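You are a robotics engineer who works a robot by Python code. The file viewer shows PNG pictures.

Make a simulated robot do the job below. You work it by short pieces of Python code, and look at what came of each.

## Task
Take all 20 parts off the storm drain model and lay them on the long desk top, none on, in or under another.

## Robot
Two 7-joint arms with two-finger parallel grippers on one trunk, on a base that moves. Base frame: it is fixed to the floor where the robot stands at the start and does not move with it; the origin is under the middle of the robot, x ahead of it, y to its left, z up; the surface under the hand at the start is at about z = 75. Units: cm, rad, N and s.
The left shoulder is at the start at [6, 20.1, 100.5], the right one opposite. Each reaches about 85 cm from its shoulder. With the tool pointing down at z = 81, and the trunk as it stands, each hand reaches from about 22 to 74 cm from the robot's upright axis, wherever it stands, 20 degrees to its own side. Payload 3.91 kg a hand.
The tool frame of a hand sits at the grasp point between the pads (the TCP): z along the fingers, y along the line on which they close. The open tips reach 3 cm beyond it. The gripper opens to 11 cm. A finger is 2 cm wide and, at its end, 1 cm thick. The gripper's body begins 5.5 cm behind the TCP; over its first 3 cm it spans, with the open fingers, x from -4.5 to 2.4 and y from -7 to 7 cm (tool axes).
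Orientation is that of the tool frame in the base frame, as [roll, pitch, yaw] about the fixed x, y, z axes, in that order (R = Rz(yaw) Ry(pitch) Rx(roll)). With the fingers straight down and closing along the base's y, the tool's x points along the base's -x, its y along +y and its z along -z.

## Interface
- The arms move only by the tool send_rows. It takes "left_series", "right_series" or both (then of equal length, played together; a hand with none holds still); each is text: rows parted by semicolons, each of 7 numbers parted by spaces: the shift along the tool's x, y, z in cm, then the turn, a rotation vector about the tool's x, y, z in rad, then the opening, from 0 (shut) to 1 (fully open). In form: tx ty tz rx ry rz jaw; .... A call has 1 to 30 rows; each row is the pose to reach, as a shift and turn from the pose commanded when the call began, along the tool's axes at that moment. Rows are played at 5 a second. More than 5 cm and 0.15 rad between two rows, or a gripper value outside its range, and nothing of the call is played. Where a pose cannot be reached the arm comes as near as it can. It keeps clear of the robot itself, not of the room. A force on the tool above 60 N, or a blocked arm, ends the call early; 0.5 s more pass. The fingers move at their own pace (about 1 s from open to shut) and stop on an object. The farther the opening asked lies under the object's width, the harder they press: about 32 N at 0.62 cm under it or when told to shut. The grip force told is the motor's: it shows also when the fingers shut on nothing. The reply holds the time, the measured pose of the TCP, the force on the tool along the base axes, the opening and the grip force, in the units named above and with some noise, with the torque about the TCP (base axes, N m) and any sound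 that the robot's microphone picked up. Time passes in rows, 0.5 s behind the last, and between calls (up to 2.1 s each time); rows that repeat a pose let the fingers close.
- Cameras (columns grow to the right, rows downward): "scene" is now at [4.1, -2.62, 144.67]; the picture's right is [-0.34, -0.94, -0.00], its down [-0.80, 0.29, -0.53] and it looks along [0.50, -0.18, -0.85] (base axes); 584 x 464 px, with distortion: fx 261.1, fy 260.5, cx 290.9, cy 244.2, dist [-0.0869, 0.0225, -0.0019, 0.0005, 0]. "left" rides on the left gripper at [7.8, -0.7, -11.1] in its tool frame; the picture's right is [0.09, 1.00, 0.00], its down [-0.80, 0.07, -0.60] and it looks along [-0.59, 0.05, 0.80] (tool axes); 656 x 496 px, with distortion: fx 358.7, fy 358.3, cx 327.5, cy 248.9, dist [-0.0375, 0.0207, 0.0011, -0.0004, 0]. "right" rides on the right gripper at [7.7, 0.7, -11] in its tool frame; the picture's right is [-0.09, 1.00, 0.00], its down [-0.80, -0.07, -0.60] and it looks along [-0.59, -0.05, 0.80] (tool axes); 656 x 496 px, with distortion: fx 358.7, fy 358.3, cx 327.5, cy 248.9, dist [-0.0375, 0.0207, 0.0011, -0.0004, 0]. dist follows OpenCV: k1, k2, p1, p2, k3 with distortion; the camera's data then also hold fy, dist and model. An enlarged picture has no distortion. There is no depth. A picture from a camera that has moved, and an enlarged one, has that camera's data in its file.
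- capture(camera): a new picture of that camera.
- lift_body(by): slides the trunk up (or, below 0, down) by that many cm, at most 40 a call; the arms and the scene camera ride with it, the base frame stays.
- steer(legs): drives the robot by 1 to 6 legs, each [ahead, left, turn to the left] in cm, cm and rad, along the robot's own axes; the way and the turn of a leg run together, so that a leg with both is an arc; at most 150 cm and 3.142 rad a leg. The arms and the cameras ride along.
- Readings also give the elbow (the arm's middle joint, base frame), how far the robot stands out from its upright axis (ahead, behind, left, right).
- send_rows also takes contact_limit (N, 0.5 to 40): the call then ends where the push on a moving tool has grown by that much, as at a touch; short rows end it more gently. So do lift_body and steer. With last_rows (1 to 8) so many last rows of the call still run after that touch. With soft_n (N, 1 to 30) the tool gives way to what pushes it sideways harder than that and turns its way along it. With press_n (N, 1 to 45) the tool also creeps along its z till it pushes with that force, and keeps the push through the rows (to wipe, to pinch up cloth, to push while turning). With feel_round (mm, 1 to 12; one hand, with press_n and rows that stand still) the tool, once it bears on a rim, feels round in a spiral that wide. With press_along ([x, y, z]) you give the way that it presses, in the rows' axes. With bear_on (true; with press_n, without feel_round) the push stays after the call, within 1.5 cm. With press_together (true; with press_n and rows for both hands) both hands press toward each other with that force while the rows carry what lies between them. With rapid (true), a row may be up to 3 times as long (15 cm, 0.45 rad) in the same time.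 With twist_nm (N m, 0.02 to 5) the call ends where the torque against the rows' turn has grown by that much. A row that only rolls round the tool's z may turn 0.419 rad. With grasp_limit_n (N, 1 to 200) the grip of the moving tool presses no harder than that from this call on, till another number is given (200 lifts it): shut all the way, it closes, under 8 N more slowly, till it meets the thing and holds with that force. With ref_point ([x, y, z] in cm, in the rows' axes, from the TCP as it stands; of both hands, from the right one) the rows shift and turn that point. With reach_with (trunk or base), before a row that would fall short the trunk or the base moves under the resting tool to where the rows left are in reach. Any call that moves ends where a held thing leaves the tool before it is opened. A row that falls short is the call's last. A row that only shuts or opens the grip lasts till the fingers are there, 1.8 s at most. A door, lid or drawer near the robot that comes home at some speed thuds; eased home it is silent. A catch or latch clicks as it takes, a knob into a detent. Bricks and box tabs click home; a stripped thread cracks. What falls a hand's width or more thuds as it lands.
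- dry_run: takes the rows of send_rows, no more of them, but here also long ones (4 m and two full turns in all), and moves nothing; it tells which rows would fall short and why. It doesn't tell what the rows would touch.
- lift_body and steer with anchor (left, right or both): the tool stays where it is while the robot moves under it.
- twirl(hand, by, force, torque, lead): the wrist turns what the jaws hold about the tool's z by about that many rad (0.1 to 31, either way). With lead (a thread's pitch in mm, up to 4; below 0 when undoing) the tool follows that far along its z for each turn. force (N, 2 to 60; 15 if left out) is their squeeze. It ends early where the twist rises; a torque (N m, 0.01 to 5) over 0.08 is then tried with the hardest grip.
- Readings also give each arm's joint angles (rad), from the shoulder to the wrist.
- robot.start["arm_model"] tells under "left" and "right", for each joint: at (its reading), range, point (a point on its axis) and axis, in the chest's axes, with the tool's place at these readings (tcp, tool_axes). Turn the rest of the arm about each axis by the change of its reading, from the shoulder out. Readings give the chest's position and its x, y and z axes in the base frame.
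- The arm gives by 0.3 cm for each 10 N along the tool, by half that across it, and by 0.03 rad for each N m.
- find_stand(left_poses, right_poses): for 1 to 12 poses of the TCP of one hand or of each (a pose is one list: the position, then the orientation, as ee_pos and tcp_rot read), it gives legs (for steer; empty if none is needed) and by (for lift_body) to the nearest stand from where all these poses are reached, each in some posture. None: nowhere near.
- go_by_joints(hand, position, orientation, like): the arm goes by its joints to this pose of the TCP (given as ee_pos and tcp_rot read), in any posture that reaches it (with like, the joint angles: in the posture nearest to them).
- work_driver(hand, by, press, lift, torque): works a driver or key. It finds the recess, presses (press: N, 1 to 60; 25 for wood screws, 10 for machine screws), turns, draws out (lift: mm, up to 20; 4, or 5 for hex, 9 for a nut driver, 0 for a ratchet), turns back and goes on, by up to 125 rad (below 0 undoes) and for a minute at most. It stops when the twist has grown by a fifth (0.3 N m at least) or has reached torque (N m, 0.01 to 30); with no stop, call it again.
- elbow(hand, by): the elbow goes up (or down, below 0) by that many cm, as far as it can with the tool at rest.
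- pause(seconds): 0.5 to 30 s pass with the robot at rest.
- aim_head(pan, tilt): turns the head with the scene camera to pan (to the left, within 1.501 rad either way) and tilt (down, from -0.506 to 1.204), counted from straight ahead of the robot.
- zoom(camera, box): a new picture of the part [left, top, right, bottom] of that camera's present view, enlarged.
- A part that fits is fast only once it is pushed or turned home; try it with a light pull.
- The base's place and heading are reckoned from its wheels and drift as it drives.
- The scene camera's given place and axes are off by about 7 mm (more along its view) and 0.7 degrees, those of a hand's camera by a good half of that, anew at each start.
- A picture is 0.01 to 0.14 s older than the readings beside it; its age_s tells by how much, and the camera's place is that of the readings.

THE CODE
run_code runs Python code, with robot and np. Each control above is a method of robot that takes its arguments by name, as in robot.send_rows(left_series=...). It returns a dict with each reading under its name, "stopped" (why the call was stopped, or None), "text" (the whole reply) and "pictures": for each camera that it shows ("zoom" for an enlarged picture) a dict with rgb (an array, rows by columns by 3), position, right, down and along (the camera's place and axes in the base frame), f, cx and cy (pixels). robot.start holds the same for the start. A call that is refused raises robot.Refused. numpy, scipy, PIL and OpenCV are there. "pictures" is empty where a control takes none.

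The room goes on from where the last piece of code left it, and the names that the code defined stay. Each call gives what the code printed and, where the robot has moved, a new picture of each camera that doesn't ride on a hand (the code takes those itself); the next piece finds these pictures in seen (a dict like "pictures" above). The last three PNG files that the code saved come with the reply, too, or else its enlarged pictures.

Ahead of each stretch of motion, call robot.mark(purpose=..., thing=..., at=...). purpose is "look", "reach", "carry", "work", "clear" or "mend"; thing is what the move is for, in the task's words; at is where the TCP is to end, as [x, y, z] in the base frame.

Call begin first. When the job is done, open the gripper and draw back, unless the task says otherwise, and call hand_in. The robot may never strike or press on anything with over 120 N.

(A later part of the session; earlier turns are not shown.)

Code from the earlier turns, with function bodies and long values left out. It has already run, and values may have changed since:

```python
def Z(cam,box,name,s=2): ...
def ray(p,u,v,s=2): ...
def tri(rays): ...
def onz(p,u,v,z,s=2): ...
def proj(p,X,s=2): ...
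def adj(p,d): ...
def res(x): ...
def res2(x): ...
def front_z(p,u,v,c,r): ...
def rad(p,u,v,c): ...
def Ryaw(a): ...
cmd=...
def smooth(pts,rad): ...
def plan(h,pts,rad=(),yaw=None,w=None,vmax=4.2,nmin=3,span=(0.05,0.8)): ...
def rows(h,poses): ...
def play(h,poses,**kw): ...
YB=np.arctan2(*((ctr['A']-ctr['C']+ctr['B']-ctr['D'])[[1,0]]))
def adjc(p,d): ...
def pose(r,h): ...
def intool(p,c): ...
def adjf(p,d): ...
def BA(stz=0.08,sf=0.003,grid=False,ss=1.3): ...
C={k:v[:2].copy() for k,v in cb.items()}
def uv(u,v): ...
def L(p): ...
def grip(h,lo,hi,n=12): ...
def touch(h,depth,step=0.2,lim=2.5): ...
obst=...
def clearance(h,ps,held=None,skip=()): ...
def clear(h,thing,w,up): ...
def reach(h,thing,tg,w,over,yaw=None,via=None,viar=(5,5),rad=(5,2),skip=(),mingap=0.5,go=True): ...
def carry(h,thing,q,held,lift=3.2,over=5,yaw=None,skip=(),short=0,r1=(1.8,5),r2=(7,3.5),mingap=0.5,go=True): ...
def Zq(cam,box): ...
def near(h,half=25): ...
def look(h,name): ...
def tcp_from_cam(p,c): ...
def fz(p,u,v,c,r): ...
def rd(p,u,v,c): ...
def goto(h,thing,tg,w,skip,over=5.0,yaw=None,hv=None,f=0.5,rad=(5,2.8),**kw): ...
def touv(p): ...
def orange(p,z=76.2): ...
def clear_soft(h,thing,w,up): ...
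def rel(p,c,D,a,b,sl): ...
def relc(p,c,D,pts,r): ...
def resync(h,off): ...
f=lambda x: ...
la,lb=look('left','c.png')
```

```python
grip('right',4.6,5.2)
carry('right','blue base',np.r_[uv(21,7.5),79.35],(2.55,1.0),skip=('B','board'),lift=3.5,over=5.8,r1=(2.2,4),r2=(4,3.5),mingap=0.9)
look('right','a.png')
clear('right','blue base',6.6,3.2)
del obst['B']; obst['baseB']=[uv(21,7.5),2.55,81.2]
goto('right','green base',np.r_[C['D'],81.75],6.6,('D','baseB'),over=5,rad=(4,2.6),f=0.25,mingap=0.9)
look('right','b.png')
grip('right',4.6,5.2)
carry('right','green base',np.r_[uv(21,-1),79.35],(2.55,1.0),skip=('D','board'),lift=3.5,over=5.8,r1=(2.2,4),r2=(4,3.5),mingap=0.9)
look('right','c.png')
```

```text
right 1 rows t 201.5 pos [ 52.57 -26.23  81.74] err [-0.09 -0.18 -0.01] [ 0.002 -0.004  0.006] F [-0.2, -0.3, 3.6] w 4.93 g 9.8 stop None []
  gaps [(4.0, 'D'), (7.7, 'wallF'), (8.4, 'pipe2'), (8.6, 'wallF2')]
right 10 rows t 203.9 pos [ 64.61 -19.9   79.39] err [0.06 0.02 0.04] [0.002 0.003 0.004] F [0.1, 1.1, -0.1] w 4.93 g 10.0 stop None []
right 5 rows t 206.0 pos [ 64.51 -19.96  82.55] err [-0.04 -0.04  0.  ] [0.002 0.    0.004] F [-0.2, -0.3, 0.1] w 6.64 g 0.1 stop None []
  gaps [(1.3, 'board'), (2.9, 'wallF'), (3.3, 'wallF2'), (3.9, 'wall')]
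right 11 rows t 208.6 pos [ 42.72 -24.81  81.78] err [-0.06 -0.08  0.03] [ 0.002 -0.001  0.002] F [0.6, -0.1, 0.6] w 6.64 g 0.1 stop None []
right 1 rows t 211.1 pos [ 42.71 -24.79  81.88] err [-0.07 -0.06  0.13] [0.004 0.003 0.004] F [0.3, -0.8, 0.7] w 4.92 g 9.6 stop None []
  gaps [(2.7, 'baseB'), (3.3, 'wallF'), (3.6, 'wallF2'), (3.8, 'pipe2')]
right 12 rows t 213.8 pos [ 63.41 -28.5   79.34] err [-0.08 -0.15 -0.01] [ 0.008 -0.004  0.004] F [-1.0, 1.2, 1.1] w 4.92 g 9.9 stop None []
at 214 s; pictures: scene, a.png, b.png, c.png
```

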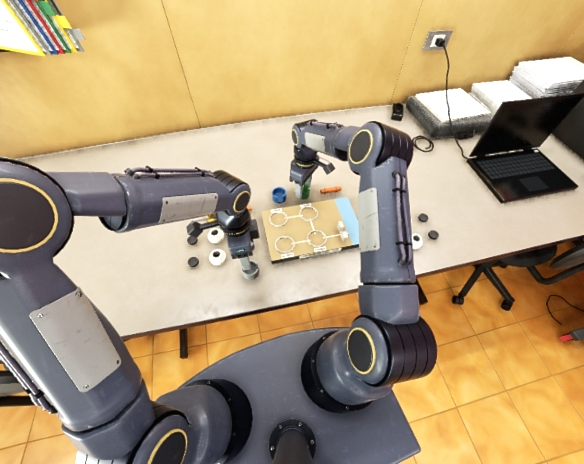

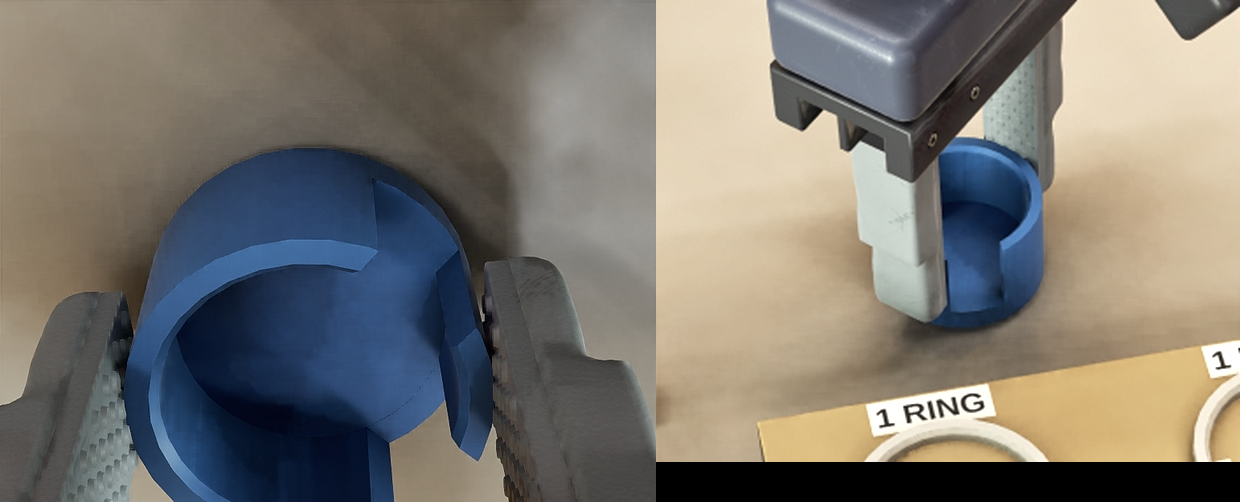

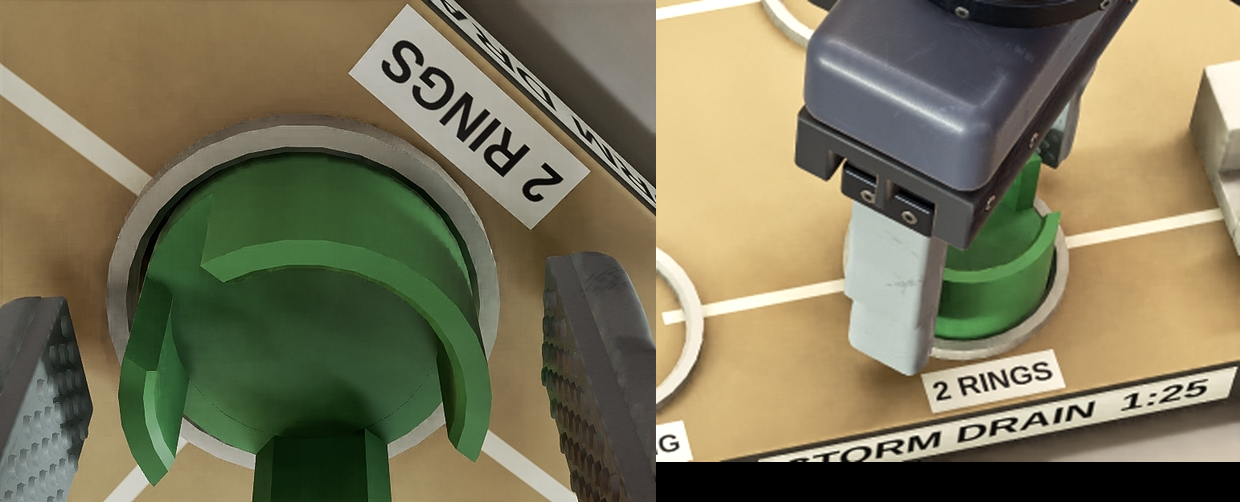

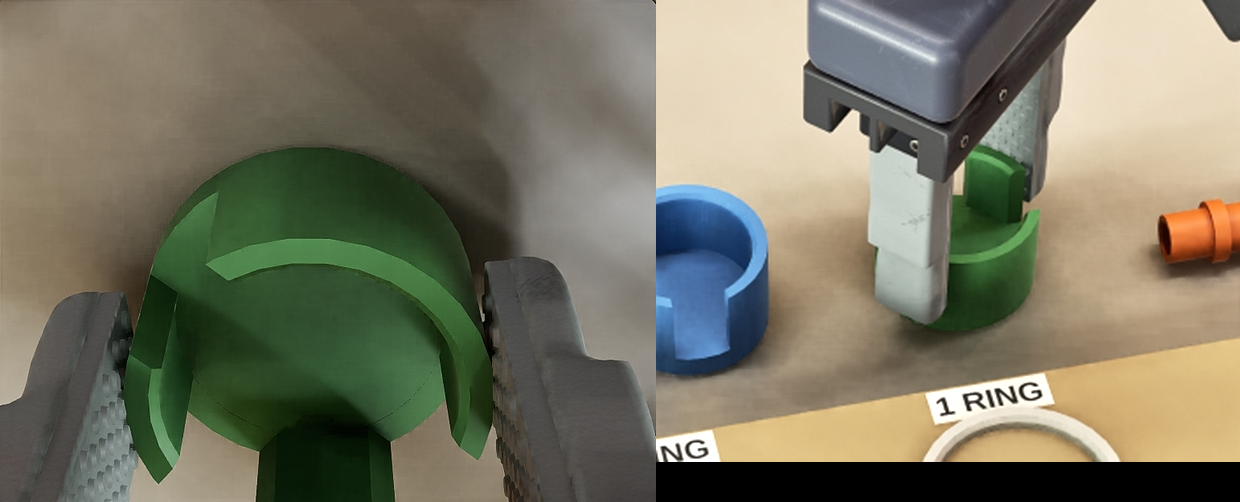

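```python
c=dict(cmd['right']); e=np.array([38,-38,107.])
pr=[(c['p'],c['R'],6.6)]+[(p,R,6.6) for p,R,_ in plan('right',[c['p']+[0,0,9],e],[(5,10)])]
cl=dict(cmd['left']); pl=plan('left',[np.array([33,13,105.])],nmin=len(pr))
print(len(pr),len(pl),robot.dry_run(left_series=rows('left',pl),right_series=rows('right',pr))['text'])
robot.mark(purpose='clear',thing='green base',at=L(e))
r=robot.send_rows(left_series=rows('left',pl),right_series=rows('right',pr)); print(r['text'])
f1=Z('scene',[170,170,330,297],'f1.png'); f2=Z('scene',[290,160,450,287],'f2.png')
```

```text
16 16 every row is in reach
clock: 217.4
left_ee_pos: [33.07, 13.19, 105.05]
left_tcp_rot: [-3.141, -0.003, 1.443]
left_contact_force: [0.4, -1.5, 0.3]
left_ft_torque: [-0.01, -0.01, 0.02]
left_grip_width: 6.65
left_grasp_force: 0.0
left_joint angles: [-0.367, 0.072, 0.152, 1.916, -0.323, 1.346, -1.075]
left_elbow: [8.54, 30.68, 132.31]
right_ee_pos: [38.03, -38.15, 107.07]
right_tcp_rot: [3.138, 0.006, -2.478]
right_contact_force: [0.3, 0.8, -0.1]
right_ft_torque: [0.02, 0.02, -0.02]
right_grip_width: 6.65
right_grasp_force: 0.1
right_joint angles: [0.353, 0.045, 0.117, 1.597, -0.344, 1.421, -0.86]
right_elbow: [7.58, -32.27, 132.09]
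left joints allow a turn about the tool's z of: [1.92, -4.014]
right joints allow a turn about the tool's z of: [3.84, -2.094]
trunk travel left (down, up): [-45.0, 14.0]
robot x, y, heading: [-0.09, -0.2, 0.0]
stands out: [43.2, 28.7, 38.2, 44.7]
chest position: [0.17, 0.02, 100.63]
chest axes: [[1.0, 0.0, -0.0011], [0.0, 1.0, 0.0004], [0.0011, -0.0004, 1.0]]
head pan, tilt: [-0.347, 1.014]
f1.png {'position': array([  4.04,  -2.55, 144.73]), 'right': array([-0.3398, -0.9405,  0.    ]), 'down': array([-0.7986,  0.2886, -0.5282]), 'along': array([ 0.4967, -0.1795, -0.8491]), 'f': np.float64(925.7), 'cx': np.float64(441.9), 'cy': np.float64(269.4), 'age_s': np.float64(0.023)} (462, 584, 3)
f2.png {'position': array([  4.04,  -2.55, 144.73]), 'right': array([-0.3398, -0.9405,  0.    ]), 'down': array([-0.7986,  0.2886, -0.5282]), 'along': array([ 0.4967, -0.1795, -0.8491]), 'f': np.float64(914.0), 'cx': np.float64(4.6), 'cy': np.float64(305.8), 'age_s': np.float64(0.023)} (462, 584, 3)
at 217 s; pictures: scene, f1.png, f2.png
```

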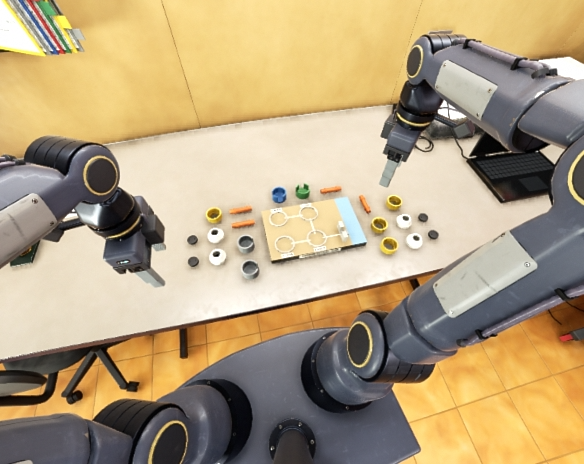

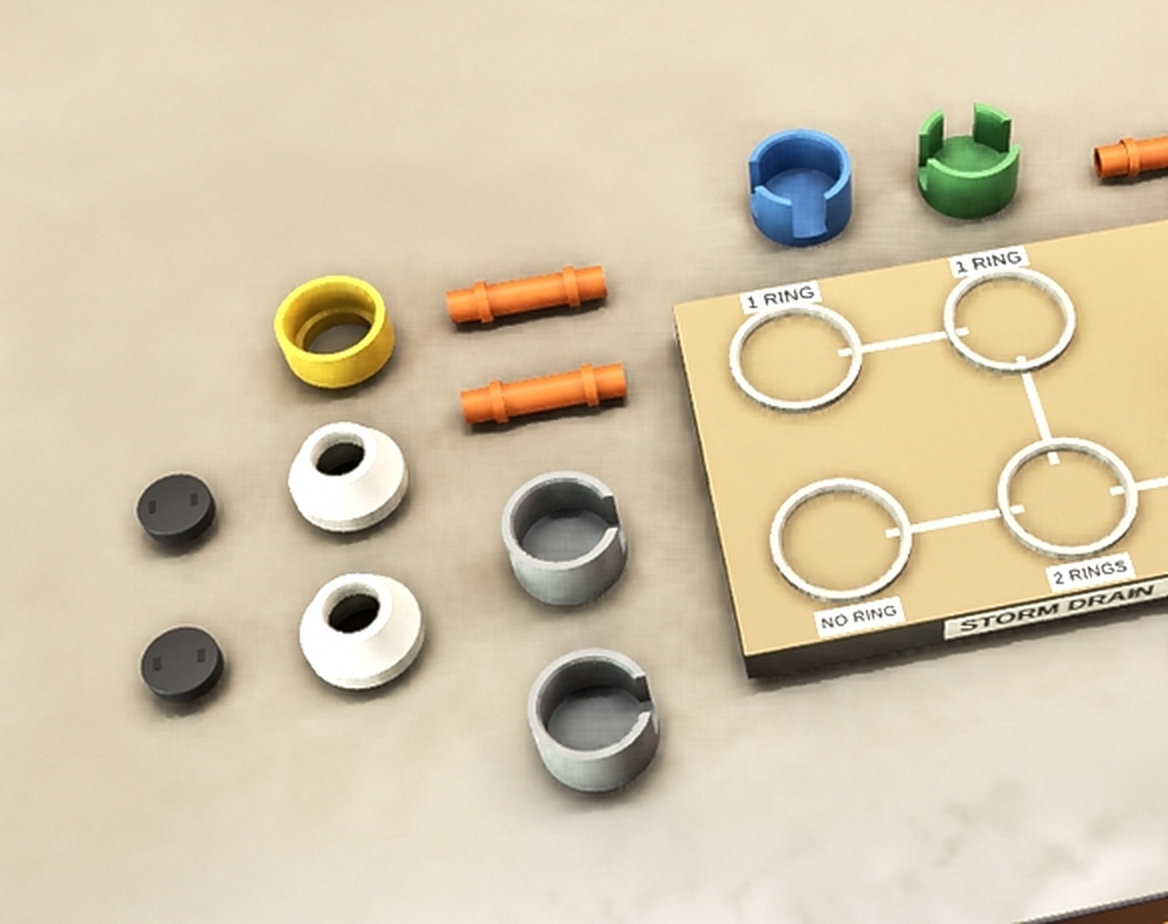

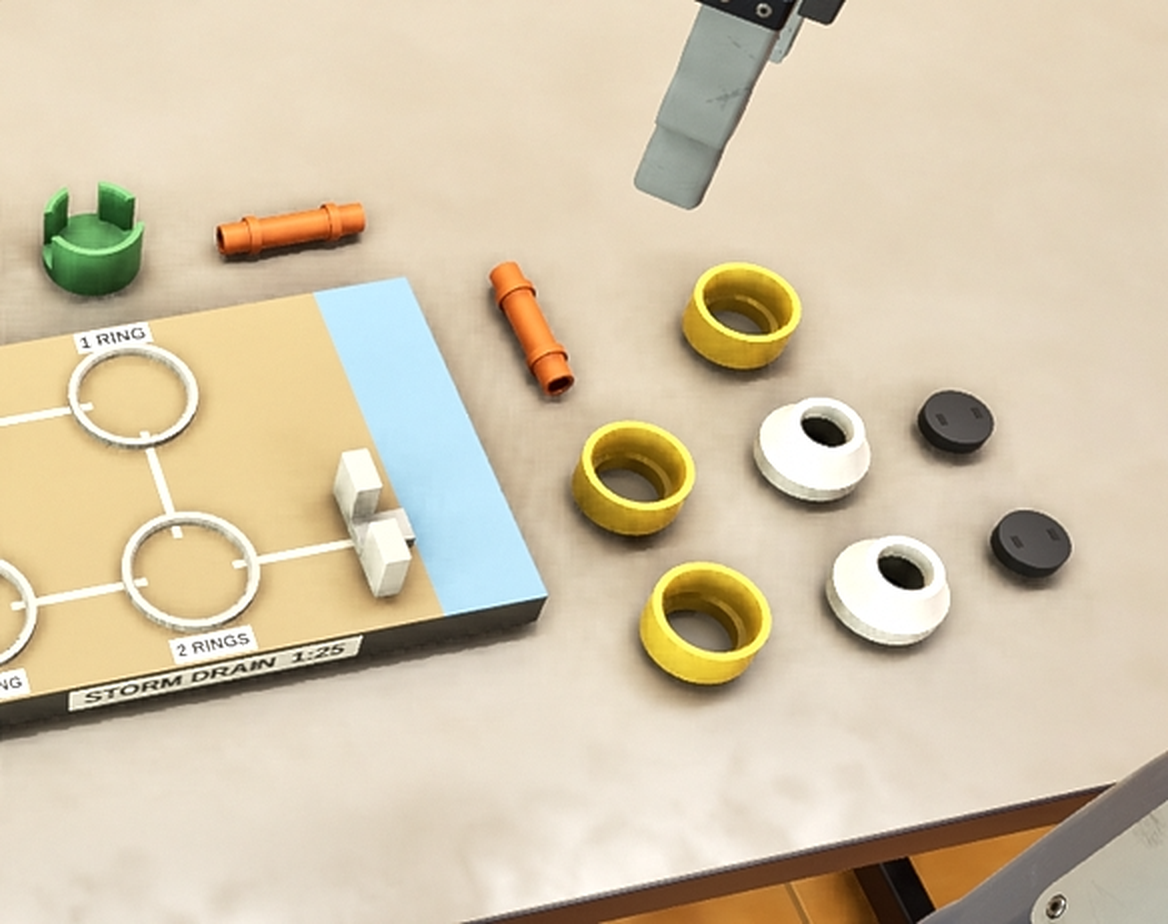

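Request:
hand_in()

```text
Handed in.
```

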